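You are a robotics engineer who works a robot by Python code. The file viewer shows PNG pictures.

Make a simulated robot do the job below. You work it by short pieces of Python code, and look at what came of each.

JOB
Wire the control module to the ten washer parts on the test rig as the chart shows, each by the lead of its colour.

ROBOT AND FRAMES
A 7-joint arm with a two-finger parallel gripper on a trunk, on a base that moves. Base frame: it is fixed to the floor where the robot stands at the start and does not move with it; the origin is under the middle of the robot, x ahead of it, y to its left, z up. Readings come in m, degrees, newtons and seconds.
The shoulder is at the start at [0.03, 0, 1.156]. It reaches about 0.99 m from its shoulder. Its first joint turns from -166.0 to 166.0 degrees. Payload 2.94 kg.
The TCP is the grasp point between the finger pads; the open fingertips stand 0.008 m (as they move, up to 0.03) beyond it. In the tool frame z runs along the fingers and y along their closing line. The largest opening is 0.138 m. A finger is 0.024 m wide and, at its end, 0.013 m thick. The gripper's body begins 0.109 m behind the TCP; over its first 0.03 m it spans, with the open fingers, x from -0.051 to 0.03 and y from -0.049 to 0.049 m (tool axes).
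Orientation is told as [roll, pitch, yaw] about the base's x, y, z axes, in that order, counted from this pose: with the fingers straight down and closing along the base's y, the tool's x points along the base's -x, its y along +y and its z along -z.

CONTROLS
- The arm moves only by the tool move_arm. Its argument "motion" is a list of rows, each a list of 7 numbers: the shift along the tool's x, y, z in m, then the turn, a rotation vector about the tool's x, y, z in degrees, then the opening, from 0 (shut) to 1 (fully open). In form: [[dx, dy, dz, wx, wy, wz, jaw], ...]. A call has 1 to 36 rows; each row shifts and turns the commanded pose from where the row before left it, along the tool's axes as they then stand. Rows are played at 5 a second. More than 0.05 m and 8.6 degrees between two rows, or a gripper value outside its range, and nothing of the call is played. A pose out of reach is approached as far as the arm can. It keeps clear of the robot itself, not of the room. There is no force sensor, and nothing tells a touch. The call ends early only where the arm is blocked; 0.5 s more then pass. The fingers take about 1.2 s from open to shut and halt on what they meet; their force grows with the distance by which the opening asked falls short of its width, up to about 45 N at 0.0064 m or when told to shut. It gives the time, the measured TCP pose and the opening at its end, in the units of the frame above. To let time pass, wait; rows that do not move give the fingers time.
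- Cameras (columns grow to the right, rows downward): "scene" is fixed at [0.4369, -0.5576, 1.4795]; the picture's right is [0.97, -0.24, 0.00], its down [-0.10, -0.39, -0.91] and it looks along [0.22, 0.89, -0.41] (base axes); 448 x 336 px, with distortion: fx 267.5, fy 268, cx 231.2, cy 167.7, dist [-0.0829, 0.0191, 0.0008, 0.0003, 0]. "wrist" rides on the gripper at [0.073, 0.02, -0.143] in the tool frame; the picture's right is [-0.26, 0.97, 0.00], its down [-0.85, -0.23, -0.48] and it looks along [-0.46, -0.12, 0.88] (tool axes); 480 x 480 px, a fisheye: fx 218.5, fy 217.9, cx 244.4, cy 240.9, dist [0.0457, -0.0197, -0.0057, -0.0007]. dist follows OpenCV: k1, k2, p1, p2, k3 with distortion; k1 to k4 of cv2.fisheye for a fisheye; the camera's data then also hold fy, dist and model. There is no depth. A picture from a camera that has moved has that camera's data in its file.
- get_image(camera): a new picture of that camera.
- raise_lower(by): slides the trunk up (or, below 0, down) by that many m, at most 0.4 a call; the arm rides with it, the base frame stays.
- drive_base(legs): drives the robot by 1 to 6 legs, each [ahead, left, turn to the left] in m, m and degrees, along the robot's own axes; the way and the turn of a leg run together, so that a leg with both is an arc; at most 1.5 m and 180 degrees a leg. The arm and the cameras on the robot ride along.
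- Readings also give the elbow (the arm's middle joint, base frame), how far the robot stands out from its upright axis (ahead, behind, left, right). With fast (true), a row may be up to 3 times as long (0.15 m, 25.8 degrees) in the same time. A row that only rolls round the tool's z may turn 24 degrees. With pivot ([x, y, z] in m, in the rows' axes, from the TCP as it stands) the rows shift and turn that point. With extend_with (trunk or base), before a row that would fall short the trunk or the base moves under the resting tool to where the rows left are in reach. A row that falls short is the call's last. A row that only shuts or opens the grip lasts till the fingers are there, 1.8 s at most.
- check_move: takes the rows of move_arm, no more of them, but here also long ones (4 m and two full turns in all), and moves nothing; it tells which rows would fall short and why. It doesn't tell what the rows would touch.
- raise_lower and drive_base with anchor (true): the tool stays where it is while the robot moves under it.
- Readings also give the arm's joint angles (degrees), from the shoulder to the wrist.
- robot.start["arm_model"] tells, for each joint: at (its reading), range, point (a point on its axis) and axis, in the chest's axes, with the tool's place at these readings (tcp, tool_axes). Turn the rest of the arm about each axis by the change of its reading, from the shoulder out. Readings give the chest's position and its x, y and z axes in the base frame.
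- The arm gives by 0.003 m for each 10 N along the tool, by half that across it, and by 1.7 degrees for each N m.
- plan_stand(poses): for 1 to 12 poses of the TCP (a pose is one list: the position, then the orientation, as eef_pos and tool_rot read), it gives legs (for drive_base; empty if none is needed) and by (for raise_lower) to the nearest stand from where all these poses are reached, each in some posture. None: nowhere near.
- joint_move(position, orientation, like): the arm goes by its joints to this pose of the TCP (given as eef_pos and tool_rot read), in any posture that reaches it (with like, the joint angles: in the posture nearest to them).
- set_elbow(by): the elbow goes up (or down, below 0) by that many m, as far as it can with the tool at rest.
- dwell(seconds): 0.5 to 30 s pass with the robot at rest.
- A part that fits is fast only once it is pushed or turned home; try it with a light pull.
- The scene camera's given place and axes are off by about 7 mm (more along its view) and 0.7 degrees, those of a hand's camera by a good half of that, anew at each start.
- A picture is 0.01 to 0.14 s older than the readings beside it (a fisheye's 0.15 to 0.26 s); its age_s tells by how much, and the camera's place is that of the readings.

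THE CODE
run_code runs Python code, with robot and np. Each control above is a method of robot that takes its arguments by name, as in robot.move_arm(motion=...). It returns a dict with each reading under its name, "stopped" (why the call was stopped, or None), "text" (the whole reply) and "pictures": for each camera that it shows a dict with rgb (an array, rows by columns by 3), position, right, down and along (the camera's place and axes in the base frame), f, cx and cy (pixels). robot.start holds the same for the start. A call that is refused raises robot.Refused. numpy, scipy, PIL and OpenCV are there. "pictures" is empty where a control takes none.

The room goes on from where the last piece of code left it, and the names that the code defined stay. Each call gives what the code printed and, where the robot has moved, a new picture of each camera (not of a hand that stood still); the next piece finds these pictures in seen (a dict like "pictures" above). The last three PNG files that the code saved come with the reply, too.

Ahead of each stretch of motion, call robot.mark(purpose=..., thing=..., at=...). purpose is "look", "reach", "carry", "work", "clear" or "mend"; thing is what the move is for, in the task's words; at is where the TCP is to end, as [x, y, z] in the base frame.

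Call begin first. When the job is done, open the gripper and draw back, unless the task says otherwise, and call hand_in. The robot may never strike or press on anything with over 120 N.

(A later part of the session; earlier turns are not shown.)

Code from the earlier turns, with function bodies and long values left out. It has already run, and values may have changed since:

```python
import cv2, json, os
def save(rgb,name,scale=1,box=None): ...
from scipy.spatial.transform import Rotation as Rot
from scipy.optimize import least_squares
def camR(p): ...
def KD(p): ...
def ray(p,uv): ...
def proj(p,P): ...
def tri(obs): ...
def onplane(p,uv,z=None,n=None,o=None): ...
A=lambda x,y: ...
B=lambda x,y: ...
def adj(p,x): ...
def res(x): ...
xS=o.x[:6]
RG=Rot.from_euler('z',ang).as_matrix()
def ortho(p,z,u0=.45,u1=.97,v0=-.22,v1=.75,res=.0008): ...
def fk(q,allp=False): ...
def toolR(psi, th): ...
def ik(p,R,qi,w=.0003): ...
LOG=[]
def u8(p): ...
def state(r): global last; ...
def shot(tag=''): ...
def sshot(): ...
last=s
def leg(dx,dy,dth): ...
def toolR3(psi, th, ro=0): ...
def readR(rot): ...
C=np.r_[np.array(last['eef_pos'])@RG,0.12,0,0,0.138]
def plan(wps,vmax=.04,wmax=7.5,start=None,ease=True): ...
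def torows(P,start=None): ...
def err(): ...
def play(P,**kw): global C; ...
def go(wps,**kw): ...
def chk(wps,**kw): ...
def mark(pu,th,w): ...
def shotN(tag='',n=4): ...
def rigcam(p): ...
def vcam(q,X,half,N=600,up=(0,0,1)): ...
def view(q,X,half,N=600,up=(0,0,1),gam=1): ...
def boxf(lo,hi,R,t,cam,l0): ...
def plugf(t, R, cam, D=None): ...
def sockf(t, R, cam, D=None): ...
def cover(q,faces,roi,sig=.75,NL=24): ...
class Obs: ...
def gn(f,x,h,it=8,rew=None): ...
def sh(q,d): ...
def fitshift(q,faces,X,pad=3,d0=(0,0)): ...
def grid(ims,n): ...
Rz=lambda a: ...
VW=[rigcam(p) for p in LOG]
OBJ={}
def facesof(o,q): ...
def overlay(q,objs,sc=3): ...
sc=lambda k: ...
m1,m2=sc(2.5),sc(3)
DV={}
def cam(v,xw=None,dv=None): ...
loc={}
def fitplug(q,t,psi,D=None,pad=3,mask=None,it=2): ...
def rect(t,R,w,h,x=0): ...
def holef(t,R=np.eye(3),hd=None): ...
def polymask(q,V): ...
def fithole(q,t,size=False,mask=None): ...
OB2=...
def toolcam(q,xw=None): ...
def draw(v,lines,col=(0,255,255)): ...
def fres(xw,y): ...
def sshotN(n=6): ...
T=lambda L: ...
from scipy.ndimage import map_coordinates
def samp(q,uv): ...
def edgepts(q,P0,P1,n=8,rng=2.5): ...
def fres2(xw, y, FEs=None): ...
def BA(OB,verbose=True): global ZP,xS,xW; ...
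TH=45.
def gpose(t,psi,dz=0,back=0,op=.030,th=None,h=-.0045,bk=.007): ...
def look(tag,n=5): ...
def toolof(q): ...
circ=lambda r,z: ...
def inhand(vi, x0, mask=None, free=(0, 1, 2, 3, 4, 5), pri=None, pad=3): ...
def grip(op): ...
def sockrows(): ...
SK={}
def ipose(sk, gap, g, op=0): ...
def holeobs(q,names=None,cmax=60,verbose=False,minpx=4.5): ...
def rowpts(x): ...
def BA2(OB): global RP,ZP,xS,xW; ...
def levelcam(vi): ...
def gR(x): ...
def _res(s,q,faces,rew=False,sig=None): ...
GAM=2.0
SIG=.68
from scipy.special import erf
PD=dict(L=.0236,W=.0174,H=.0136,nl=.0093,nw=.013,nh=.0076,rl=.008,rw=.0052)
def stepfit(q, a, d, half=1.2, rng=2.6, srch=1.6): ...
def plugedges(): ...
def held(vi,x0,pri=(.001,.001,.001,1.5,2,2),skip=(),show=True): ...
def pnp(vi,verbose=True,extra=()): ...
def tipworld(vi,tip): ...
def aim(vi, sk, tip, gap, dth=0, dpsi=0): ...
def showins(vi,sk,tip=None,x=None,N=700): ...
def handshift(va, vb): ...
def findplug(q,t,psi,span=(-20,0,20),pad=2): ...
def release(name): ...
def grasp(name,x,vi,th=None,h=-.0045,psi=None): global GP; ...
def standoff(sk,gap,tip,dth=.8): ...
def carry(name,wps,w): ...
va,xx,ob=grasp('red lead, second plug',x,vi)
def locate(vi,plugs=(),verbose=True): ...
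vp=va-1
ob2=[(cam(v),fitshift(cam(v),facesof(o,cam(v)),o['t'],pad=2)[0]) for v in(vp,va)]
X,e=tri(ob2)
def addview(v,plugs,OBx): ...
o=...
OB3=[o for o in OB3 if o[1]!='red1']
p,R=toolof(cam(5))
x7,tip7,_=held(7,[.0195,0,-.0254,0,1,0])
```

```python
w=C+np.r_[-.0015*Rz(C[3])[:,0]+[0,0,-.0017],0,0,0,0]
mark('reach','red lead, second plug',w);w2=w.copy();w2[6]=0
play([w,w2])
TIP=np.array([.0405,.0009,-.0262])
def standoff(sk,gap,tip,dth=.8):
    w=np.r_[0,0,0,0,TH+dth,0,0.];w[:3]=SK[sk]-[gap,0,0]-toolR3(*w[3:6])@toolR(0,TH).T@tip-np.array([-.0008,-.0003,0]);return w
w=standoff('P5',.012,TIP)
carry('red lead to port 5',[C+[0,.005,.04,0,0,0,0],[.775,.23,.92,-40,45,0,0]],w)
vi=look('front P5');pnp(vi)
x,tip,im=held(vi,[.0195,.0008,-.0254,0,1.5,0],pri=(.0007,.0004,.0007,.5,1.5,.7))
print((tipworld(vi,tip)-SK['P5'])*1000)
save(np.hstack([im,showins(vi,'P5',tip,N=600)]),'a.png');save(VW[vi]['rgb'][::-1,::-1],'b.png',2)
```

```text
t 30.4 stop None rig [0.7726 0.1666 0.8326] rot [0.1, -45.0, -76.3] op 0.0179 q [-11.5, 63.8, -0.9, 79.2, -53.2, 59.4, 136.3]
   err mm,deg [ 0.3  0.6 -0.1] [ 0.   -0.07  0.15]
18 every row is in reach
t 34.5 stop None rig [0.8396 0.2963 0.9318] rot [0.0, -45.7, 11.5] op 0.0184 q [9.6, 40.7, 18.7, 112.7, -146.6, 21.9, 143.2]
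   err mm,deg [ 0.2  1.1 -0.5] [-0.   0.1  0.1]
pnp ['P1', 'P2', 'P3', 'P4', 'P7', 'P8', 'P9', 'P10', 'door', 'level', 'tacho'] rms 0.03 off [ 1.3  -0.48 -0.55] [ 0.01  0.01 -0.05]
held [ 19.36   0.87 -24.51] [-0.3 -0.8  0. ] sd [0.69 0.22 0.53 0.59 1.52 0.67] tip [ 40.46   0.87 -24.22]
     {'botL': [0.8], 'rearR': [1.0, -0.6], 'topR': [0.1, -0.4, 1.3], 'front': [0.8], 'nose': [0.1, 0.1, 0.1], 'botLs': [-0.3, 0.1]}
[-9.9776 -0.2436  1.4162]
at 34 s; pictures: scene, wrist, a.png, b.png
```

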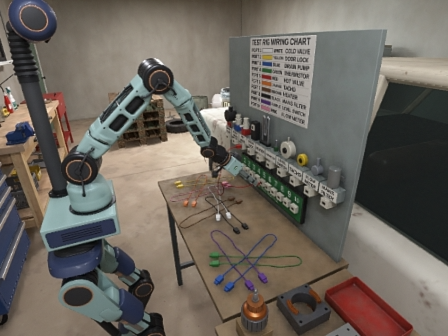

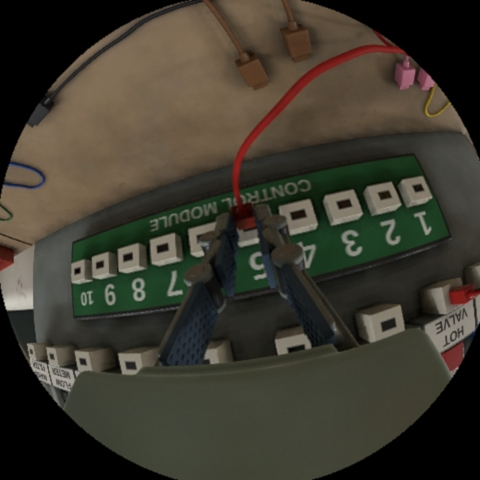

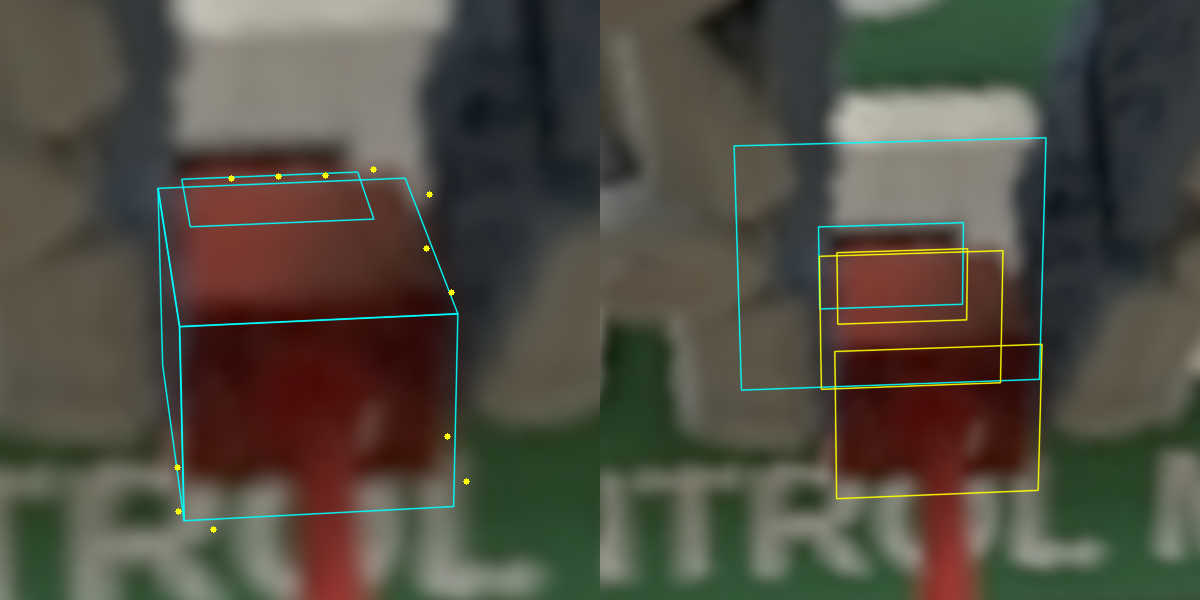

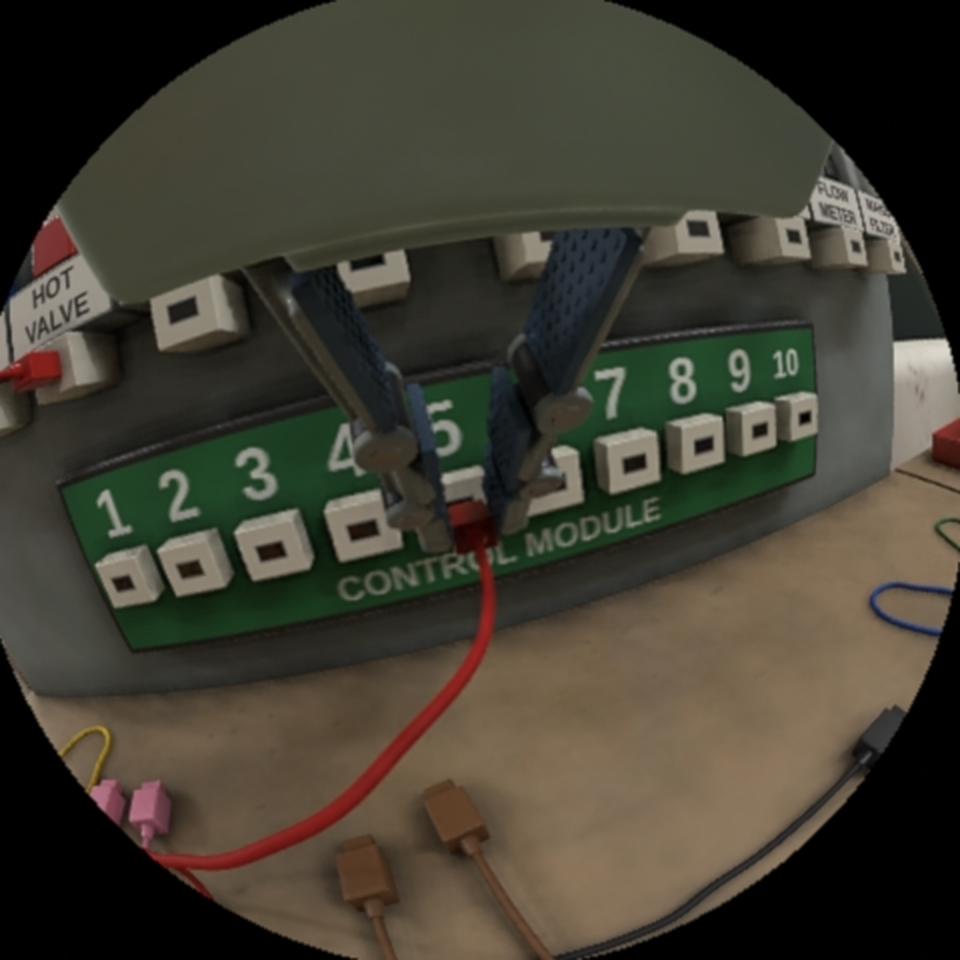

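```python
def held2(vi,xg,show=True):
    # column-averaged profile down the plug's middle gives the front and rear-top edges; side strips give the bottom edge
    lc=levelcam(vi);L,W,H=PD['L']/2,PD['W']/2,PD['H']/2;I=lc['f32']
    x0=np.array([xg[0],.0008,xg[2],0,0,0.]);t=x0[:3]
    def coords(px):   # pixel -> (y,z) on the vertical plane through the plug's centre
        d=ray(lc,px);return (lc['position']+(d.T*(t[0]-lc['position'][0])/d[:,0]).T)[:,1:]
    c=np.round(proj(lc,t)).astype(int);xs,ys=np.meshgrid(np.arange(c[0]-22,c[0]+23),np.arange(c[1]-26,c[1]+27));P=np.c_[xs.ravel(),ys.ravel()];YZ=coords(P);Y=I[P[:,1],P[:,0]]
    zz=lambda X:coords(proj(lc,np.array([X,X])))[0]
    mmpx=np.linalg.norm(t-lc['position'])/218/np.cos(.38);sg=np.sqrt(SIG**2+.085)*mmpx*1.4142
    def step(m,z0,rng,half):
        best=[]
        for z in np.arange(z0-rng,z0+rng,.00005):
            k=m&(np.abs(YZ[:,1]-z)<half);Ym=Y[k];YL=(np.maximum(Ym,1)/255)**GAM;wl=1/np.maximum(Ym.mean(1)/255,.12);e=.5+.5*erf((YZ[k,1]-z)/sg);yy=(YZ[k,0]-YZ[k,0].mean())/.004
            X=np.c_[e,1-e,e*yy,(1-e)*yy];Xw=X*wl[:,None];co=np.linalg.lstsq(Xw,YL*wl[:,None],rcond=None)[0]
            r=np.sqrt(np.mean((255*np.maximum(X@co,1e-5)**(1/GAM)-Ym)**2));con=np.linalg.norm(np.diff(255*np.maximum(co[:2],1e-5)**(1/GAM),axis=0));best.append((con/(r+1.5),z,con))
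        return max(best)
    rt=zz(t+[-L,0,H]);bt=zz(t+[-L,0,-H]);fr=zz(t+[L,0,H]);no=zz(t+[L+PD['nl'],0,PD['nh']/2])
    a=step(np.abs(YZ[:,0]-rt[0]+.0005)<.005,rt[1],.004,.0021);dz=a[1]-rt[1]
    b=step((np.abs(YZ[:,0]-bt[0])<.0075)&(np.abs(YZ[:,0]-bt[0])>.004),bt[1]+dz,.0015,.0019)
    f=step(np.abs(YZ[:,0]-no[0]+.001)<.0035,fr[1]+dz,.0016,.0017)
    f2=step(np.abs(YZ[:,0]-zz(t+[L,-.0063,H])[0])<.0011,fr[1]+dz,.0016,.0019)
    if show: print('rearTop %.2f (snr %.0f) bottom %.2f (%.0f) front/nose %.2f (%.0f) frontR %.2f (%.0f); nose-front %.2f'%(dz*1e3,a[0],(b[1]-bt[1])*1e3,b[0],(f[1]-fr[1])*1e3,f[0],(f2[1]-fr[1])*1e3,f2[0],(no[1]-fr[1])*1e3))
    return dz,b[1]-bt[1],f[1]-fr[1],f2[1]-fr[1]
for v in(5,6,7,8,9,10,14,va,vi): print(v,LOG[v]['tag'],end=' ');held2(v,[.0195,0,-.0254])
x,tip,im=held(vi,[.0195,.0008,-.0235,0,1.5,0],pri=(.0007,.0004,.0007,.5,1.5,.7));save(im,'a.png')
```

```text
5 at red0 rearTop -0.15 (snr 26) bottom 0.15 (14) front/nose -0.45 (15) frontR 1.30 (20); nose-front 0.48
6 grip red0 rearTop -0.25 (snr 17) bottom 0.35 (8) front/nose -0.85 (15) frontR -0.15 (16); nose-front 0.48
7 swing red0 rearTop 0.45 (snr 15) bottom 0.30 (17) front/nose 1.10 (5) frontR 1.70 (17); nose-front 0.48
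8 front hot rearTop 0.70 (snr 9) bottom 1.25 (6) front/nose -0.45 (23) frontR -0.10 (43); nose-front 0.48
9 near hot rearTop 0.65 (snr 9) bottom -0.40 (7) front/nose 2.00 (48) frontR -0.15 (31); nose-front 0.48
10 in hot rearTop 0.75 (snr 10) bottom 0.80 (7) front/nose 0.10 (16) frontR -0.10 (26); nose-front 0.48
14 pull hot rearTop 0.70 (snr 9) bottom 0.60 (7) front/nose -0.35 (11) frontR 0.00 (15); nose-front 0.48
16 at red lead, second plug rearTop -2.25 (snr 25) bottom -1.75 (8) front/nose -1.95 (19) frontR -2.05 (20); nose-front 0.48
17 front P5 rearTop 2.55 (snr 12) bottom 2.90 (8) front/nose 4.05 (45) frontR 1.60 (27); nose-front 0.48
held [ 19.88   0.39 -23.56] [-0.3  2.2 -0. ] sd [0.69 0.25 0.29 0.51 0.35 0.66] tip [ 40.96   0.38 -24.36]
     {'botL': [-0.6, -0.1], 'botR': [0.4, 0.2], 'rearR': [0.5, 0.5], 'rearTop': [0.1, 0.3, -0.0, -0.0, 0.1], 'topR': [-1.2, -1.0, 0.8], 'front': [0.1], 'nose': [0.2, 0.2, 0.2], 'botLs': [-0.6, 0.0]}
at 34 s; pictures: a.png
```

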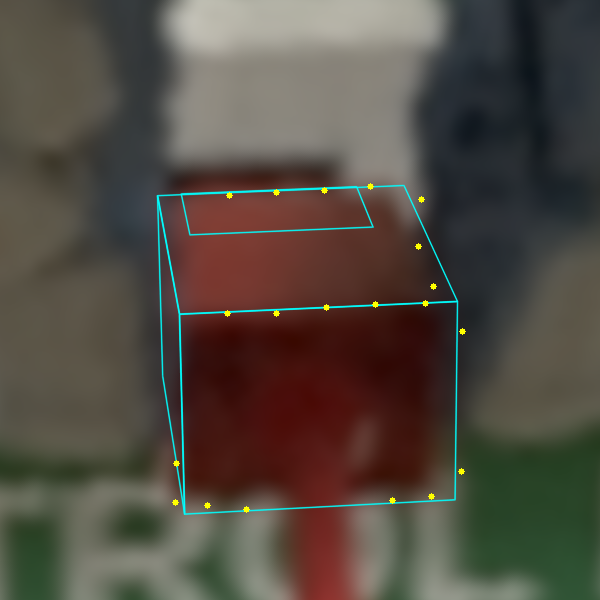

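```python
TIP=np.array([.0405,.0009,-.02435])
def rep(vi,sk):
    e=(tipworld(vi,TIP)-SK[sk])*1000;print('   TIP',e.round(2));return e
rep(vi,'P5')
w=aim(vi,'P5',TIP,.0015);print(w-C)
mark('work','red plug into port 5',w)
go([w],vmax=.004);vi=look('near P5');pnp(vi);e=rep(vi,'P5')
save(showins(vi,'P5',TIP),'a.png')
```

```text
TIP [-9.93 -0.22  1.29]
[ 0.0084  0.0002 -0.0013  0.      0.      0.      0.    ]
t 35.6 stop None rig [0.8484 0.2964 0.9309] rot [0.0, -45.7, 11.5] op 0.0181 q [11.3, 42.0, 21.0, 111.0, -143.4, 22.1, 138.7]
   err mm,deg [ 0.6  1.  -0.2] [-0.   0.1  0.1]
pnp ['P1', 'P2', 'P3', 'P4', 'P7', 'P8', 'P9', 'P10', 'door', 'level', 'tacho'] rms 0.03 off [0.42 0.43 0.15] [ 0.02 -0.01 -0.07]
   TIP [-2.37  0.91  0.73]
at 36 s; pictures: scene, wrist, a.png
```

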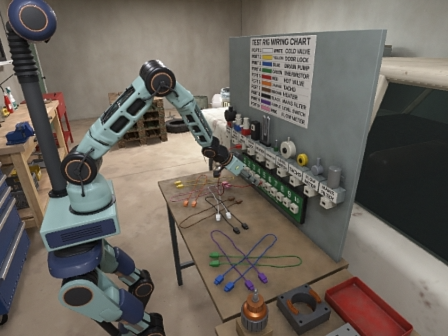

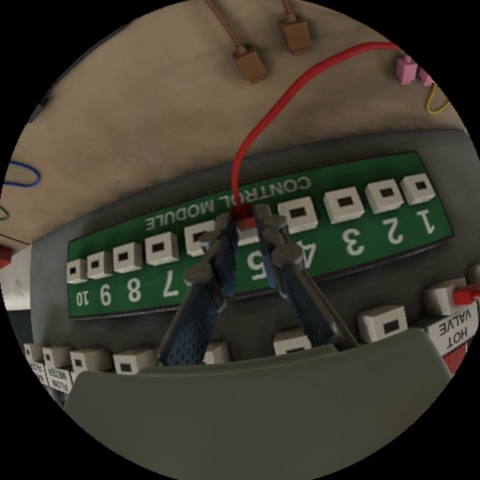

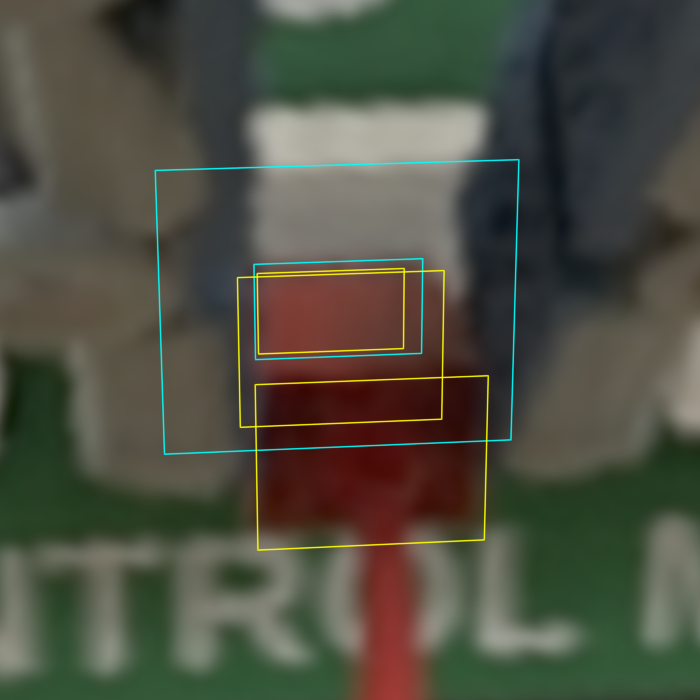

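```python
def enter(vi,sk,depth=.004):
    w=aim(vi,sk,TIP,-depth);w1=w.copy();w1[0]=C[0]+.0007
    play([w1,(w1+w)/2,w]);vi=look('in '+sk);pnp(vi);return vi,rep(vi,sk)
vi,e=enter(vi,'P5')
save(showins(vi,'P5',TIP),'a.png')
```

```text
t 36.5 stop None rig [0.8514 0.2958 0.9309] rot [0.1, -45.4, 11.4] op 0.0181 q [10.9, 42.3, 20.4, 109.9, -142.5, 20.9, 137.8]
   err mm,deg [-2.9  1.2  0.6] [0.07 0.4  0.07]
pnp ['P1', 'P2', 'P3', 'P4', 'P7', 'P8', 'P9', 'P10', 'door', 'tacho'] rms 0.05 off [-3.44  0.75  1.03] [0.08 0.18 0.1 ]
   TIP [0.06 0.46 0.73]
at 36 s; pictures: scene, wrist, a.png
```

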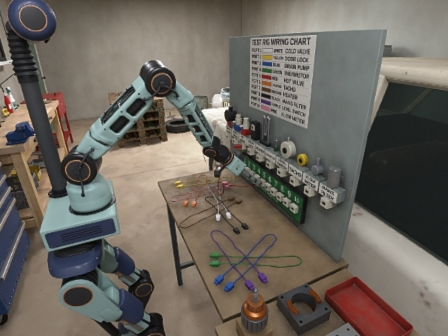

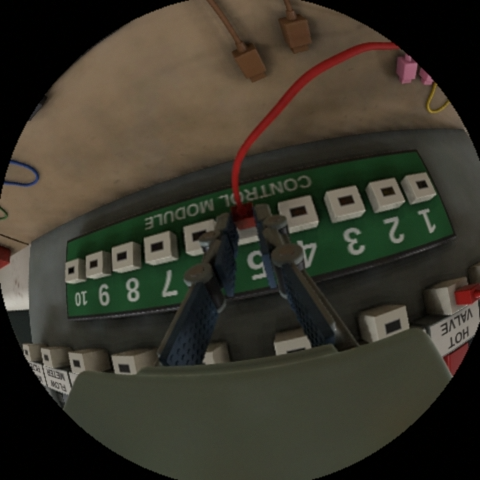

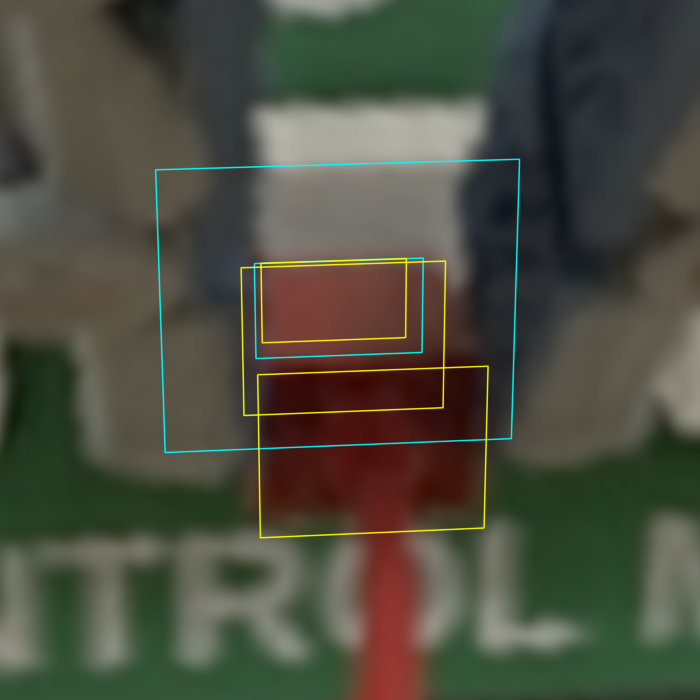

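```python
a=C+[-.0028,-.0003,-.0005,0,0,0,0];b=C+[-.0028,-.0005,-.0013,0,0,0,0];c=b+[.003,0,0,0,0,0,0]
mark('mend','red plug into port 5',c)
play([a,b,b,c]);vi=look('in P5');pnp(vi);e=rep(vi,'P5')
save(showins(vi,'P5',TIP),'a.png')
```

```text
t 37.4 stop None rig [0.8512 0.2957 0.9307] rot [0.1, -45.6, 11.5] op 0.0181 q [11.5, 42.5, 21.0, 110.0, -143.2, 21.4, 137.9]
   err mm,deg [-3.2  1.7  1.7] [0.07 0.2  0.17]
pnp ['P1', 'P2', 'P3', 'P4', 'P7', 'P8', 'P9', 'P10', 'door', 'tacho'] rms 0.05 off [-2.63  1.24  2.12] [ 0.07 -0.06  0.16]
   TIP [1.18 0.48 0.7 ]
at 37 s; pictures: scene, wrist, a.png
```

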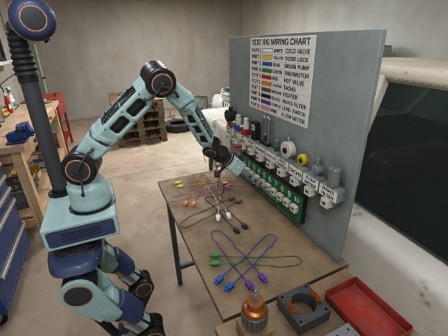

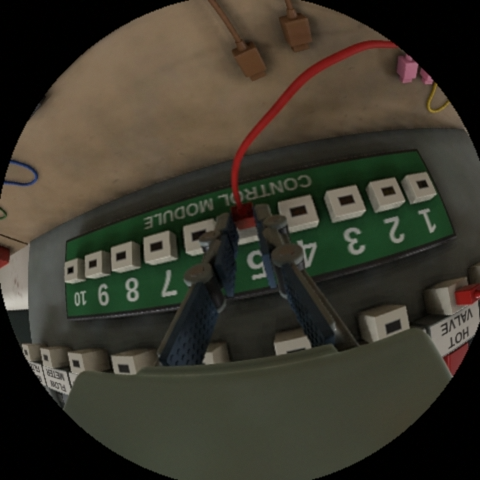

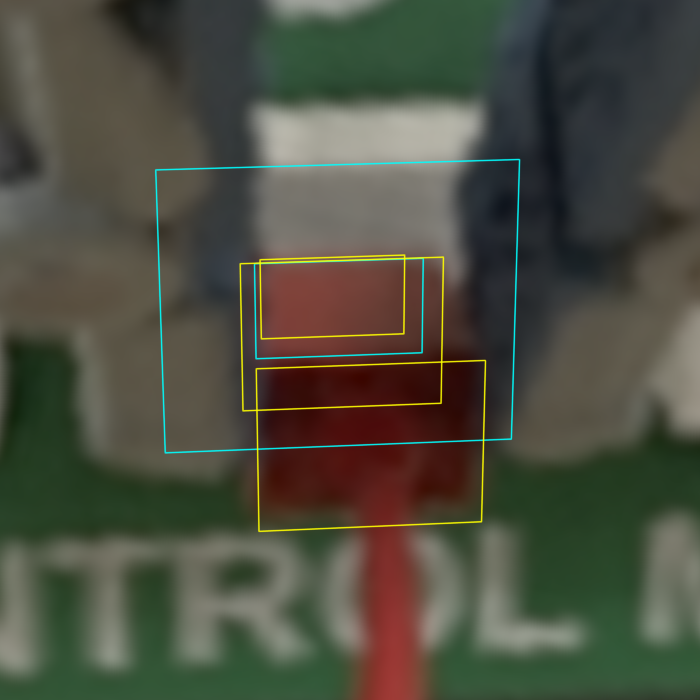

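```python
c=C+[.004,.0005,.0011,0,0,0,0]
mark('work','red plug into port 5',c)
play([(C+c)/2,c]);vi=look('in2 P5');pnp(vi);e=rep(vi,'P5')
for v in range(vi-4,vi+1): held2(v,[.0195,0,-.0254])
save(showins(vi,'P5',TIP),'a.png')
```

```text
t 38.2 stop None rig [0.8564 0.2948 0.9302] rot [0.0, -45.3, 11.5] op 0.0181 q [10.5, 42.5, 20.0, 109.0, -141.7, 20.5, 137.0]
   err mm,deg [-2.1  0.3  0.1] [-0.   0.5  0.1]
pnp ['P1', 'P2', 'P3', 'P4', 'P7', 'P8', 'P9', 'P10', 'tacho'] rms 0.04 off [-5.05  0.75  1.33] [0.11 0.39 0.1 ]
   TIP [2.56 0.47 0.69]
rearTop 2.55 (snr 12) bottom 2.90 (8) front/nose 4.05 (45) frontR 1.60 (27); nose-front 0.48
rearTop 2.55 (snr 12) bottom 3.00 (5) front/nose 2.45 (19) frontR 2.45 (18); nose-front 0.48
rearTop 2.60 (snr 13) bottom 3.65 (7) front/nose 1.65 (22) frontR 1.50 (21); nose-front 0.48
rearTop 2.60 (snr 13) bottom 3.25 (8) front/nose 1.45 (21) frontR 1.45 (24); nose-front 0.48
rearTop 2.60 (snr 13) bottom 3.25 (9) front/nose 1.45 (18) frontR 1.35 (23); nose-front 0.48
at 38 s; pictures: scene, wrist, a.png
```

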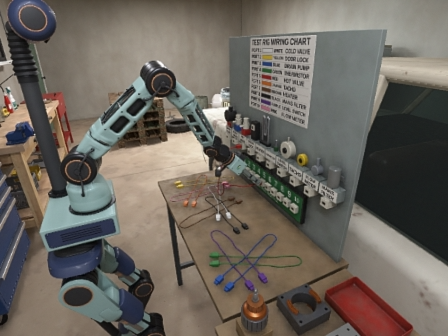

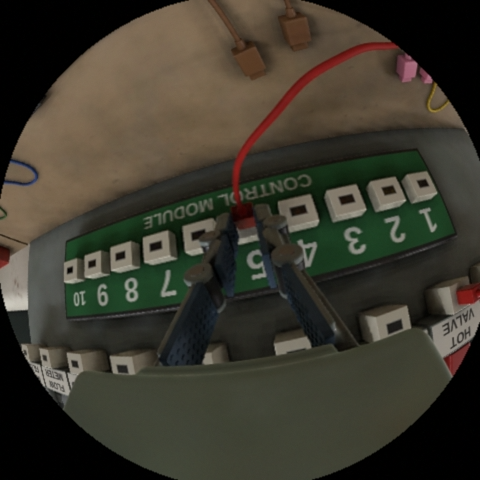

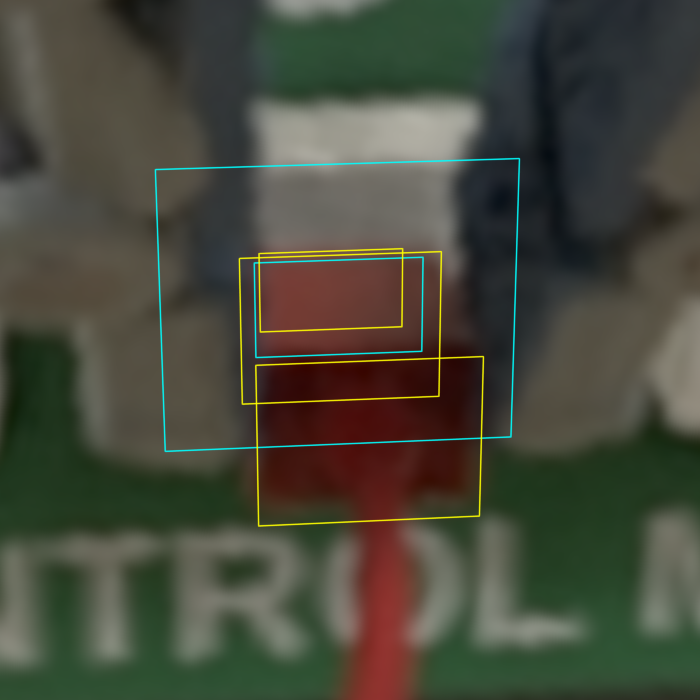

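```python
c=C+[.004,.0002,.0003,0,0,0,0]
play([(C+c)/2,c]);vi=look('in3 P5');pnp(vi);e=rep(vi,'P5');held2(vi,[.0195,0,-.0254])
save(showins(vi,'P5',TIP),'a.png')
```

```text
t 38.7 stop None rig [0.8562 0.2964 0.9312] rot [0.1, -45.1, 11.5] op 0.0181 q [10.1, 42.7, 19.5, 108.5, -140.9, 19.8, 136.4]
   err mm,deg [-6.3  1.7  0.8] [0.07 0.7  0.17]
pnp ['P1', 'P2', 'P3', 'P4', 'P7', 'P8', 'P9', 'P10', 'tacho'] rms 0.04 off [-5.57  0.62  1.08] [0.11 0.48 0.08]
   TIP [6.   0.53 0.67]
rearTop 2.60 (snr 15) bottom 3.50 (8) front/nose 1.55 (17) frontR 1.35 (24); nose-front 0.48
at 39 s; pictures: scene, wrist, a.png
```

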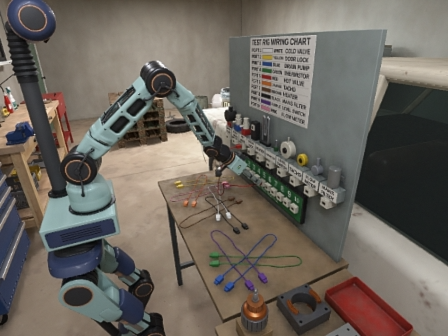

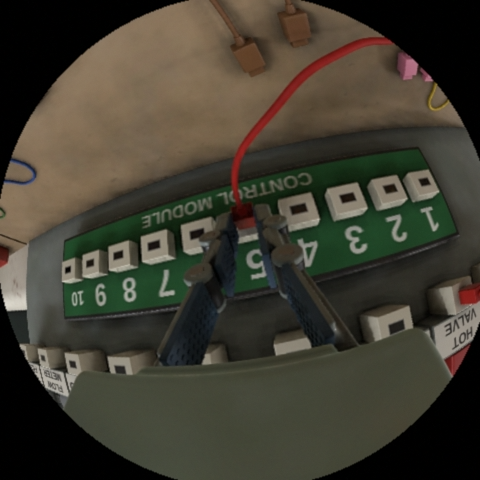

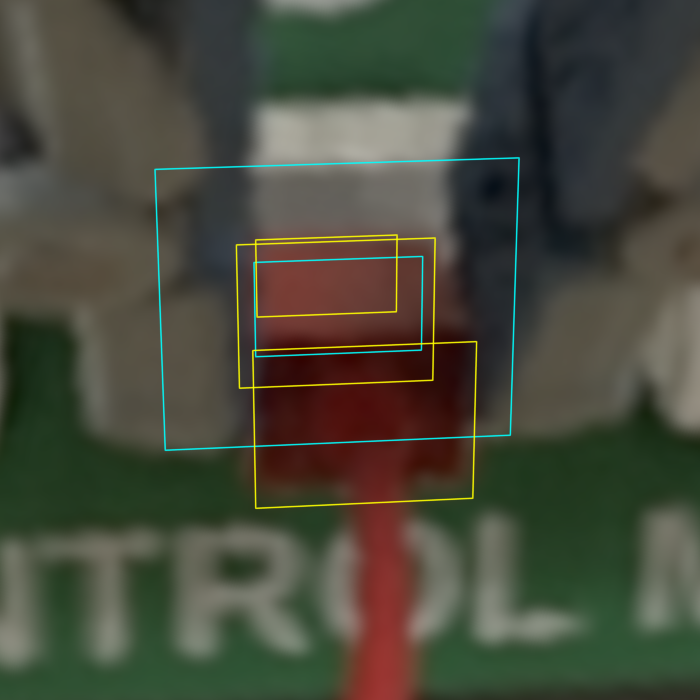

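```python
c=C+[.0055,0,0,0,0,0,0]
play([(C+c)/2,c]);vi=look('seat P5');pnp(vi);e=rep(vi,'P5');held2(vi,[.0195,0,-.0254])
off=toolof(cam(vi))[0]-C[:3]
if off[0]<-.0072:
    w=C+[off[0]-.0025,0,0,0,0,0,0];mark('work','light pull on the red plug',w);go([w],vmax=.006)
    vi=look('pull P5');pnp(vi);e=rep(vi,'P5');held2(vi,[.0195,0,-.0254])
save(showins(vi,'P5',TIP),'a.png')
save(ortho(adj(sshotN(),xS),ZP),'b.png')
```

```text
t 39.3 stop None rig [0.8566 0.2961 0.9314] rot [0.1, -44.7, 11.4] op 0.0181 q [9.5, 42.6, 18.7, 107.9, -139.8, 18.8, 135.6]
   err mm,deg [-11.3   1.4   1. ] [0.07 1.1  0.07]
pnp ['P1', 'P2', 'P3', 'P4', 'P7', 'P8', 'P9', 'P10', 'tacho'] rms 0.04 off [-10.69   0.51   1.38] [0.05 0.95 0.12]
   TIP [6.18 0.42 0.64]
rearTop 2.70 (snr 16) bottom 3.50 (8) front/nose 1.55 (18) frontR 1.35 (25); nose-front 0.48
t 40.4 stop None rig [0.8561 0.2961 0.9307] rot [-0.1, -45.5, 11.5] op 0.0181 q [11.4, 42.7, 21.0, 109.3, -142.1, 21.2, 136.9]
   err mm,deg [1.4 1.4 0.3] [-0.07  0.3   0.03]
pnp ['P1', 'P2', 'P3', 'P4', 'P7', 'P8', 'P9', 'P10', 'tacho'] rms 0.05 off [2.22 0.43 0.65] [0.01 0.11 0.13]
   TIP [6.25 0.34 0.5 ]
rearTop 2.65 (snr 15) bottom 3.55 (8) front/nose 1.70 (15) frontR 1.70 (24); nose-front 0.48
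at 40 s; pictures: scene, wrist, a.png, b.png
```

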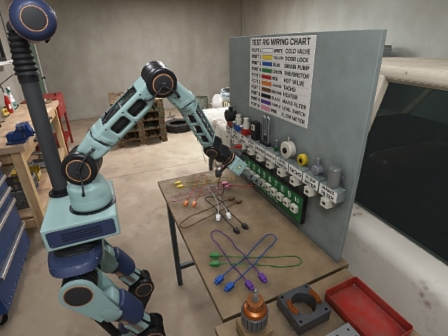

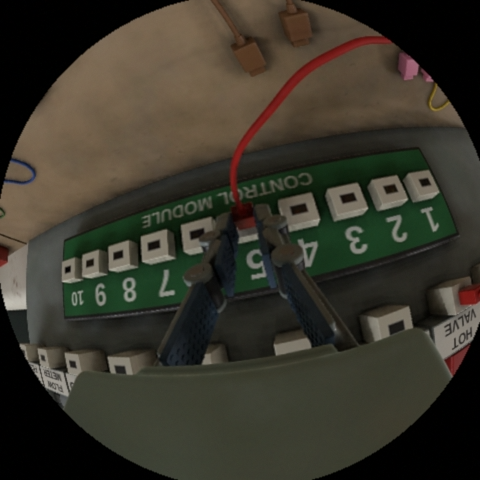

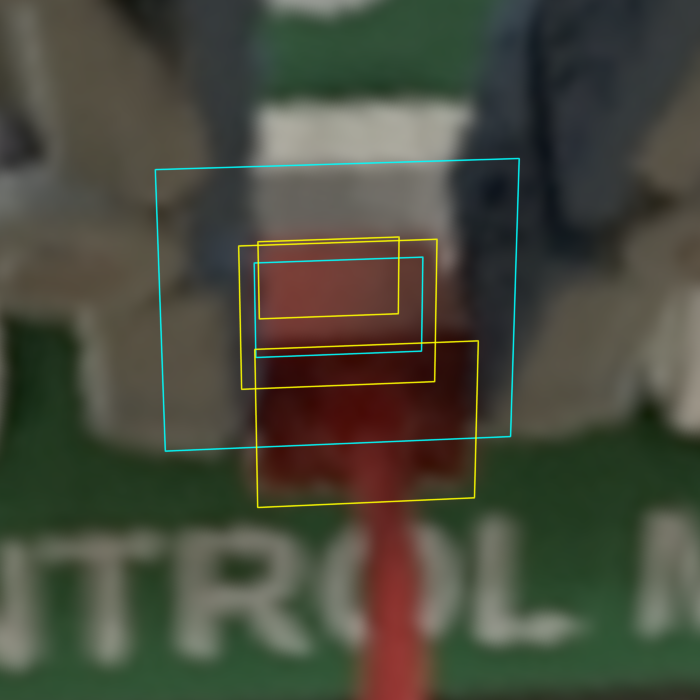

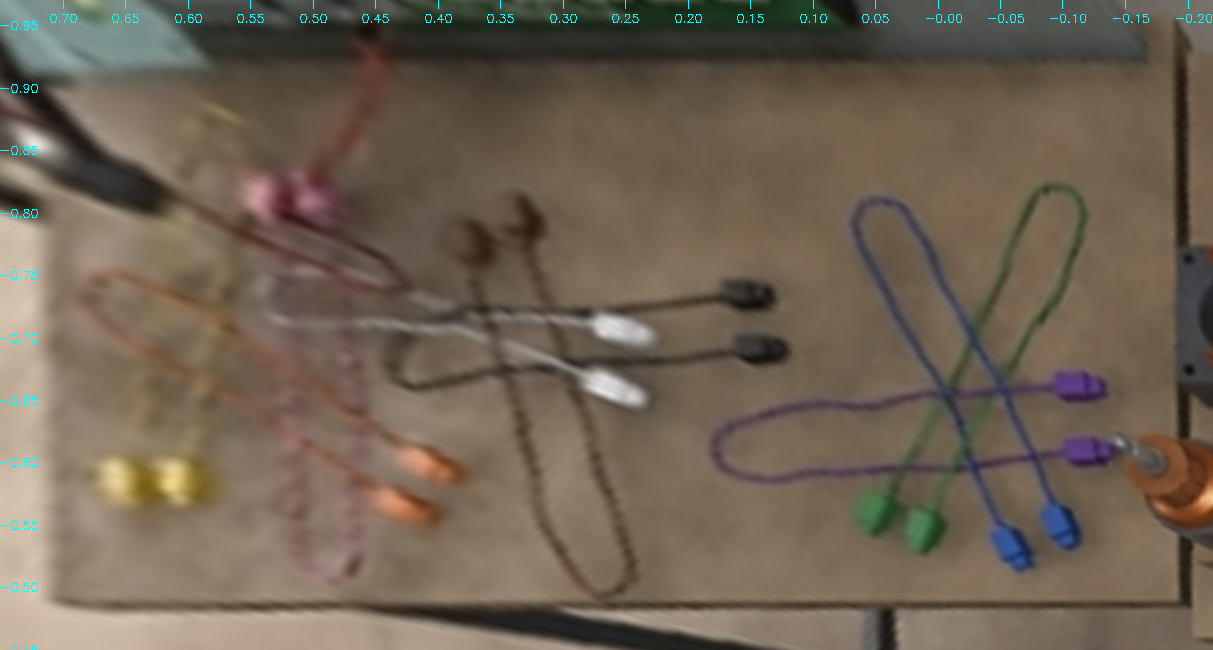

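```python
def seated(vi,sk,pic=True):
    q=cam(vi);t0=SK[sk]-[PD['L']/2,0,0];px=np.linalg.norm(t0-q['position'])/218
    def ff(x):
        f=boxf((0,-.016,-.0135),(.02,.016,.0135),np.eye(3),SK[sk],q['position'],1);f=[(v,20 if l==1 else 21 if l in(3,4) else 22) for v,l in f]
        return f+[a for a in plugf(t0+[x[0],0,0],np.eye(3),q['position']) if not 7<=a[1]<13]
    x=np.zeros(1)
    for k in range(2):
        ob=Obs(q,[a for a in ff(x) if a[1]<19],2);x,c,sd=gn(lambda x:ob.res(q,ff(x)),x,[.3*px],rew=(lambda x:ob.res(q,ff(x),True)) if k else None)
    print('seat',sk,'gap mm',(-x*1000).round(1),'+-',(sd*1000).round(1),round(c))
    v=view(q,t0,.03,400,gam=.7);raw=v['rgb'].copy();return np.hstack([raw,draw(v,[a[0] for a in ff([0]) if a[1]<7 or a[1]==20])])
ims=[seated(vi,'hot')]
o=OBJ['brown1'];x,c,sd,ob=findplug(cam(vi),o['t'],o['psi'],(0,));print(x,o);o.update(t=np.r_[x[:2],ZP],psi=x[2])
w=gpose(o['t'],o['psi'],.04,.035)
a=release('red plug in port 5')
wps=[a,[.755,.31,.945,8,45,0,.03],w]
chk(wps);mark('reach','brown lead, first plug',w)
go(wps,vmax=.03)
vi=look('pre brown1');pnp(vi);q=cam(vi)
x,c,sd,ob=findplug(q,o['t'],o['psi'],(-8,0,8));print(x,c,sd)
ims+=[seated(vi,'P5'),seated(vi,'hot')]
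save(np.vstack(ims),'a.png');save(q['rgb'][::-1,::-1],'b.png',2.5);save(sshotN()['rgb'],'c.png',5,(170,100,350,260))
```

```text
seat hot gap mm [0.2] +- [0.2] 46
[ 0.7954  0.3333 14.0937] {'t': array([0.7945, 0.3332, 0.8088]), 'psi': np.float64(16.23651400231649), 'kind': 'p'}
t 41.4 stop None rig [0.8589 0.2956 0.931 ] rot [-0.1, -45.8, 11.6] op 0.0295 q [11.2, 42.9, 20.9, 108.9, -141.9, 21.2, 136.6]
   err mm,deg [2.1 0.8 0.6] [-0.07 -0.    0.13]
6 every row is in reach
t 43.3 stop None rig [0.7435 0.3218 0.8731] rot [-0.2, -45.2, 25.7] op 0.0301 q [39.5, 56.8, 48.5, 128.5, -157.6, 38.8, 120.2]
   err mm,deg [ 1.2  1.8 -0.9] [-0.09 -0.23  0.06]
pnp ['P1', 'P4', 'P7', 'P8', 'P9', 'P10', 'flow'] rms 0.07 off [2.84 0.25 3.22] [-0.02 -0.49 -0.18]
[ 0.7952  0.333  14.553 ] 6.4958358378941785 [0.0001 0.0001 0.2588]
seat P5 gap mm [12.6] +- [1.3] 178
seat hot gap mm [-11.1] +- [0.8] 3
at 43 s; pictures: scene, wrist, a.png, b.png, c.png
```

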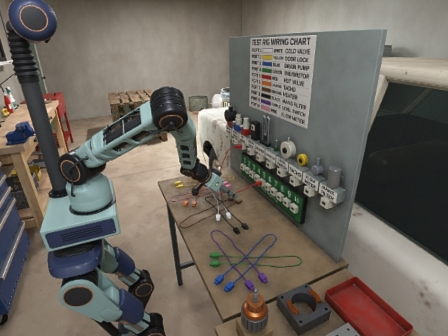

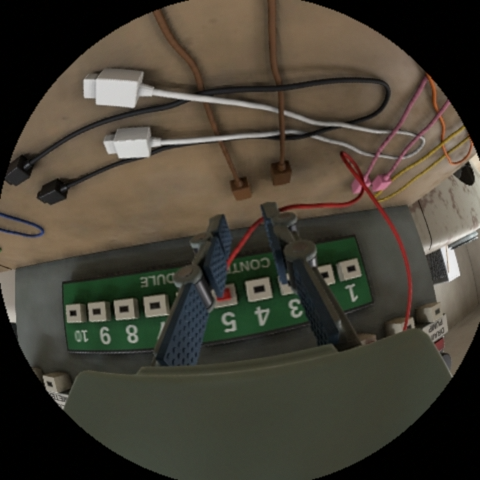

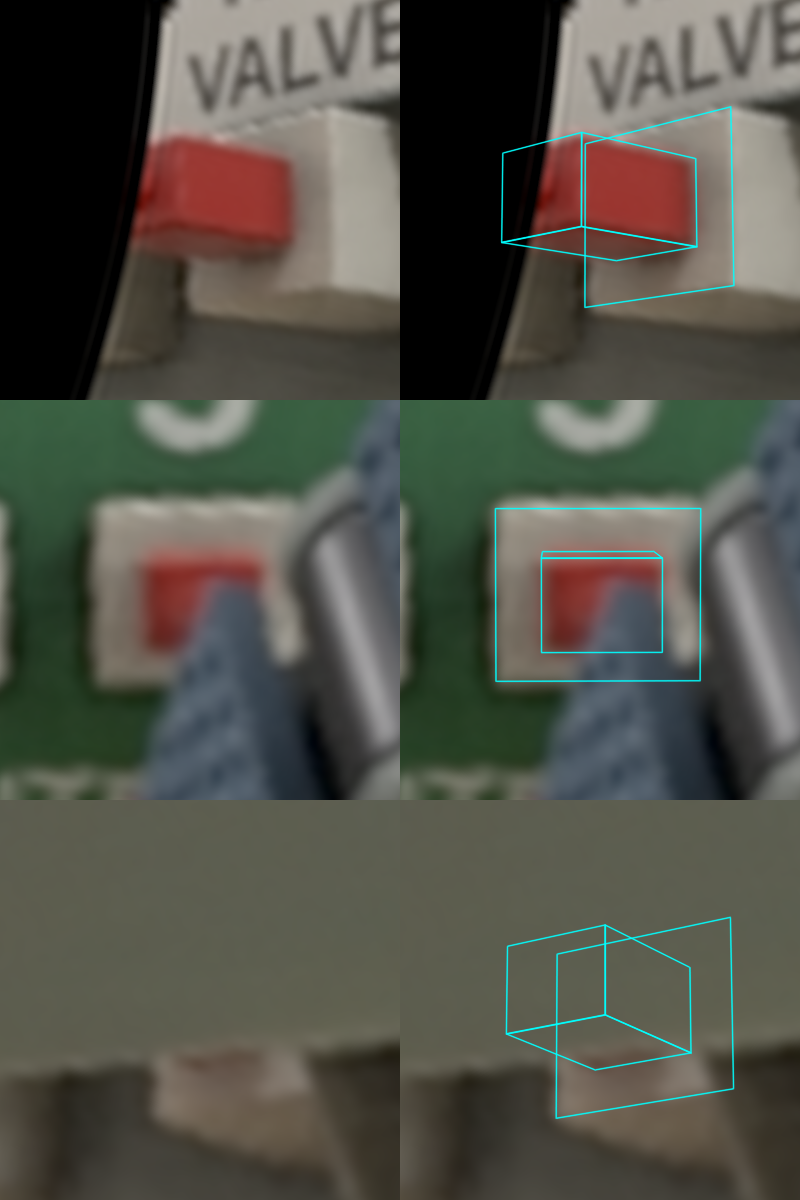

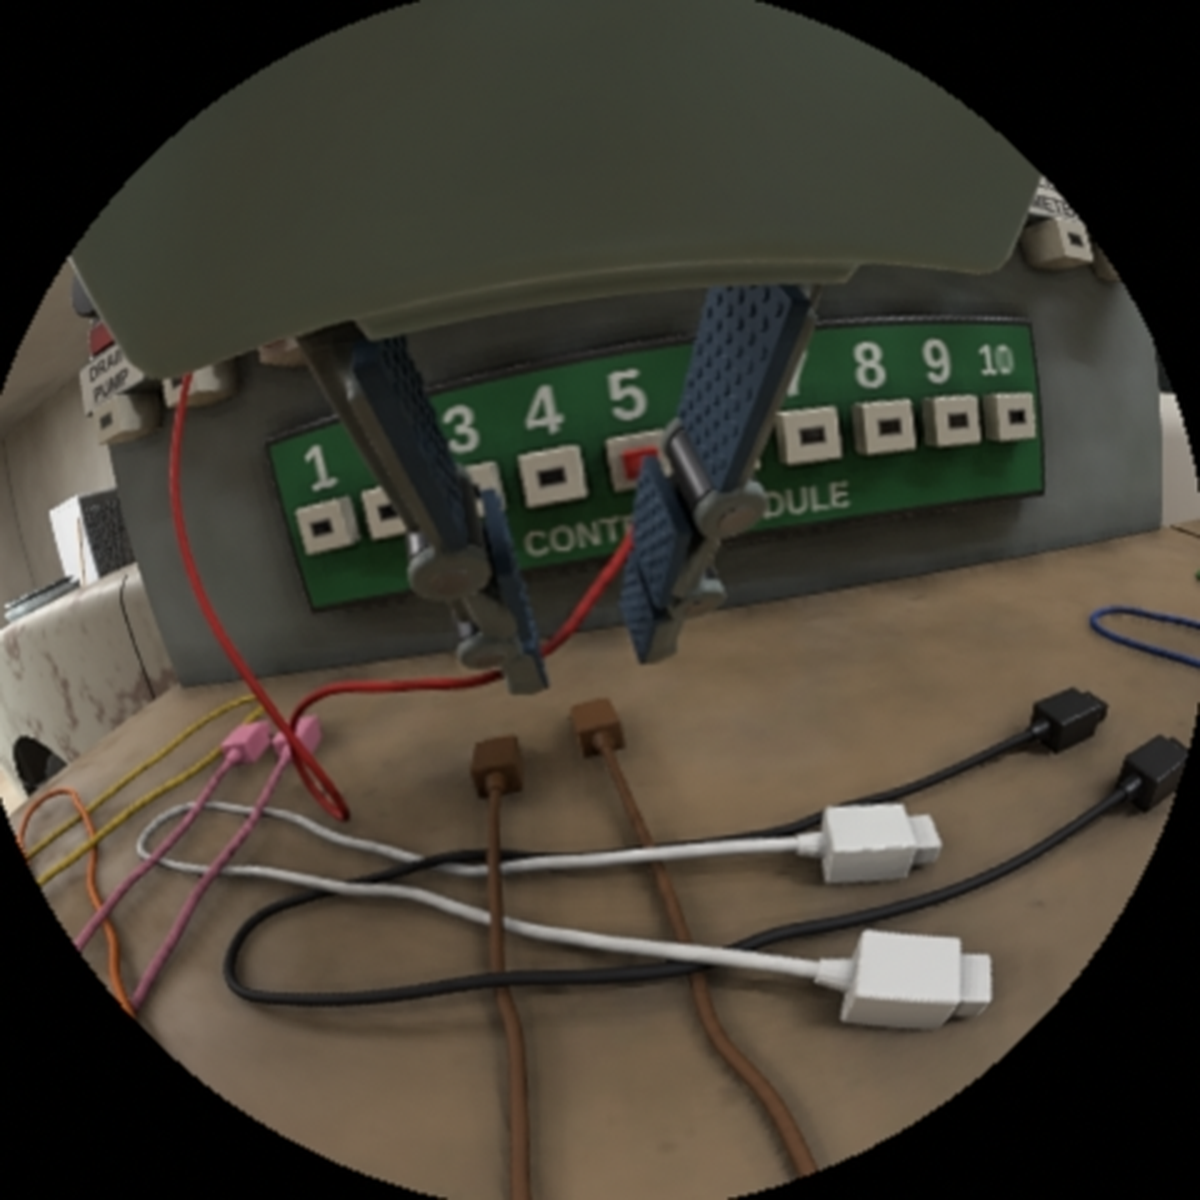

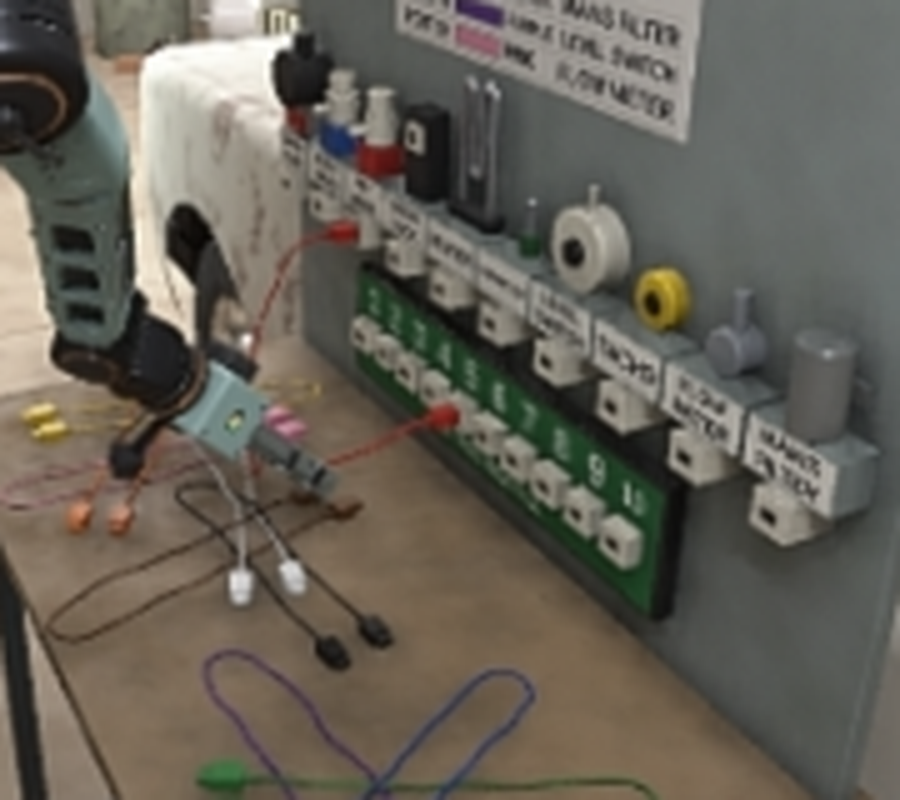

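```python
locate(vi,['white0','white1','black1','brown0','pink0'])
q=cam(vi);x,c,sd,ob=findplug(q,o['t'],o['psi'],(0,));print(x,last['elbow']@RG)
def colmask(p,col):
    I=p['rgb'].astype(np.float32)+1;n=I/I.sum(-1,keepdims=True)
    return {'red':(n[...,0]-.5)}[col]
qa=cam(vi-1);Ma=cv2.GaussianBlur(colmask(qa,'red'),(0,0),1)
for px in[(625,552),(600,592),(555,645),(490,681),(420,686),(335,689),(300,708),(296,740),(343,815),(250,690),(190,570),(176,450)]:
    uv=479-np.array(m1(*px));d=ray(q,uv);ts=np.arange(.08,.35,.001);X=q['position']+ts[:,None]*d;U=proj(qa,X);ok=(U>0).all(1)&(U<479).all(1)&(X[:,2]>.8)
    s_=np.where(ok,map_coordinates(Ma,[U[:,1],U[:,0]],order=1),-1);print(px,X[s_.argmax()],s_.max().round(2))
```

```text
loc ['P1', 'P4', 'P7', 'P8', 'P9', 'P10', 'flow', 'white0', 'white1', 'black1', 'brown0', 'pink0'] [[-0.1, 0.1], [0.1, -0.0], [0.1, -0.0], [0.1, -0.1], [-0.1, -0.0], [-0.1, -0.0], [-0.0, 0.1], [-1.0, 0.2], [-0.4, 0.7], [0.0, -0.0], [0.3, -0.0], [0.0, 0.2]] off [2.72 0.08 3.58] [-0.01 -0.36 -0.14]
[ 0.7954  0.333  14.728 ] [0.4574 0.0699 1.3326]
(625, 552) [0.8313 0.3098 0.8723] 0.18
(600, 592) [0.8294 0.3238 0.8566] 0.17
(555, 645) [0.8217 0.3473 0.8378] 0.17
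(490, 681) [0.7988 0.3734 0.8349] 0.19
(420, 686) [0.7772 0.3944 0.8463] 0.19
(335, 689) [0.765  0.4241 0.8546] 0.2
(300, 708) [0.7823 0.459  0.84  ] 0.06
(296, 740) [0.7934 0.4789 0.8178] 0.08
(343, 815) [0.6508 0.3483 0.8838] -0.1
(250, 690) [0.8106 0.5119 0.8399] 0.03
(190, 570) [0.6694 0.3773 0.9201] 0.19
(176, 450) [0.6843 0.3878 0.9433] 0.1
at 43 s; pictures: none, as the robot has not moved
```

```python
print(DV[vi],toolof(cam(vi,dv=np.zeros(6)))[0]-C[:3])
for v in range(2,len(VW)): print(v,((toolof(cam(v))[0]-VW[v]['C'][:3])*1e3).round(1),((toolof(cam(v,dv=np.zeros(6)))[0]-VW[v]['C'][:3])*1e3).round(1),((np.array(VW[v]['read']['eef_pos'])@RG-VW[v]['C'][:3])*1e3).round(1))
```

```text
[-0.0021 -0.0014  0.0023  0.0007  0.003  -0.0004] [0.0021 0.0002 0.0002]
2 [0.8 1.3 1.1] [0.6 0.3 1.1] [1.6 0.6 0.3]
3 [0.5 0.8 1. ] [1.1 0.2 1.6] [ 0.7 -0.1  0.8]
4 [-0.9  0.8 -0.4] [-1.7  0.1  0.2] [-0.9  0.9 -0.6]
5 [-0.5 -1.7 -1. ] [-0.2 -1.4 -1.7] [ 1.1 -1.1  0.3]
6 [-0.1 -0.3  0.7] [-0.1 -0.3  0.7] [ 1.2 -1.1  0.8]
7 [1.  1.1 0.3] [1.  1.3 0.2] [ 0.5  2.1 -1. ]
8 [ 1.8 -0.1 -1.2] [ 1.6 -0.4 -1. ] [ 1.9 -0.4 -0.7]
9 [-0.6 -0.4 -0.1] [-0.1 -0.2 -0.2] [1.4 1.  0.2]
10 [-1.3 -0.2  0.1] [-1.8 -0.1 -0.8] [-2.  -0.6 -0. ]
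11 [-5.2  0.5  0.1] [-4.3  0.1 -0.2] [-4.5  1.3  1. ]
12 [-6.4  0.5  0.1] [-6.6 -0.  -0.2] [-6.8  1.2  1.1]
13 [-8.2  0.3  0.1] [-7.6  0.3  1. ] [-8.7  1.   1.1]
14 [ 2.7  0.1 -0.3] [ 3.2  0.2 -0.9] [2.2 0.9 0.6]
15 [-0.4  2.1 -0.8] [-0.7  2.6  0.2] [0.9 1.4 0.3]
16 [-0.2  1.   1.2] [0.1 2.3 1.1] [-0.4  1.4  1. ]
17 [ 1.3 -0.5 -0.5] [-0.2  0.6 -0.4] [ 0.2  1.1 -0.5]
18 [0.4 0.4 0.2] [ 0.6  0.2 -0.5] [ 0.6  1.  -0.2]
19 [-3.4  0.7  1. ] [-2.4  0.1  0.7] [-2.9  1.2  0.6]
20 [-2.6  1.2  2.1] [-4.   2.1  2.8] [-3.2  1.7  1.7]
21 [-5.1  0.7  1.3] [-4.8  1.   0.9] [-2.1  0.3  0.1]
22 [-5.6  0.6  1.1] [-7.1  0.8  1. ] [-6.3  1.7  0.8]
23 [-10.7   0.5   1.4] [-11.5   0.8   1.6] [-11.3   1.4   1. ]
24 [2.2 0.4 0.6] [0.9 0.5 1.6] [1.4 1.4 0.3]
25 [2.7 0.1 3.6] [2.1 0.2 0.2] [ 1.2  1.8 -0.9]
at 43 s; pictures: none, as the robot has not moved
```

```python
r=robot.dwell(seconds=.5);state(r)
vi=look('pre brown1 b');locate(vi,['white0','white1','black1','brown0','pink0']);print(DV[vi],LOG[vi]['age_s'])
q=cam(vi);x,c,sd,ob=findplug(q,o['t'],o['psi'],(0,));print(x)
```

```text
t 43.8 stop None rig [0.7432 0.3216 0.8731] rot [-0.1, -45.1, 25.8] op 0.0294 q [39.5, 56.7, 48.5, 128.5, -157.7, 38.6, 120.3]
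loc ['P1', 'P4', 'P7', 'P8', 'P9', 'P10', 'flow', 'white0', 'white1', 'black1', 'brown0', 'pink0'] [[-0.1, 0.0], [0.1, -0.0], [0.1, -0.0], [0.1, -0.0], [0.0, -0.0], [-0.0, -0.0], [-0.2, 0.1], [-1.4, -0.0], [-0.6, 0.7], [0.1, -0.1], [-0.0, -0.2], [-0.1, 0.0]] off [ 1.91  0.49 -0.08] [-0.07 -0.19  0.08]
[ 0.0003  0.0014 -0.0006  0.0003 -0.0002  0.0002] 0.187
[ 0.796   0.3332 14.1878]
at 44 s; pictures: scene, wrist
```

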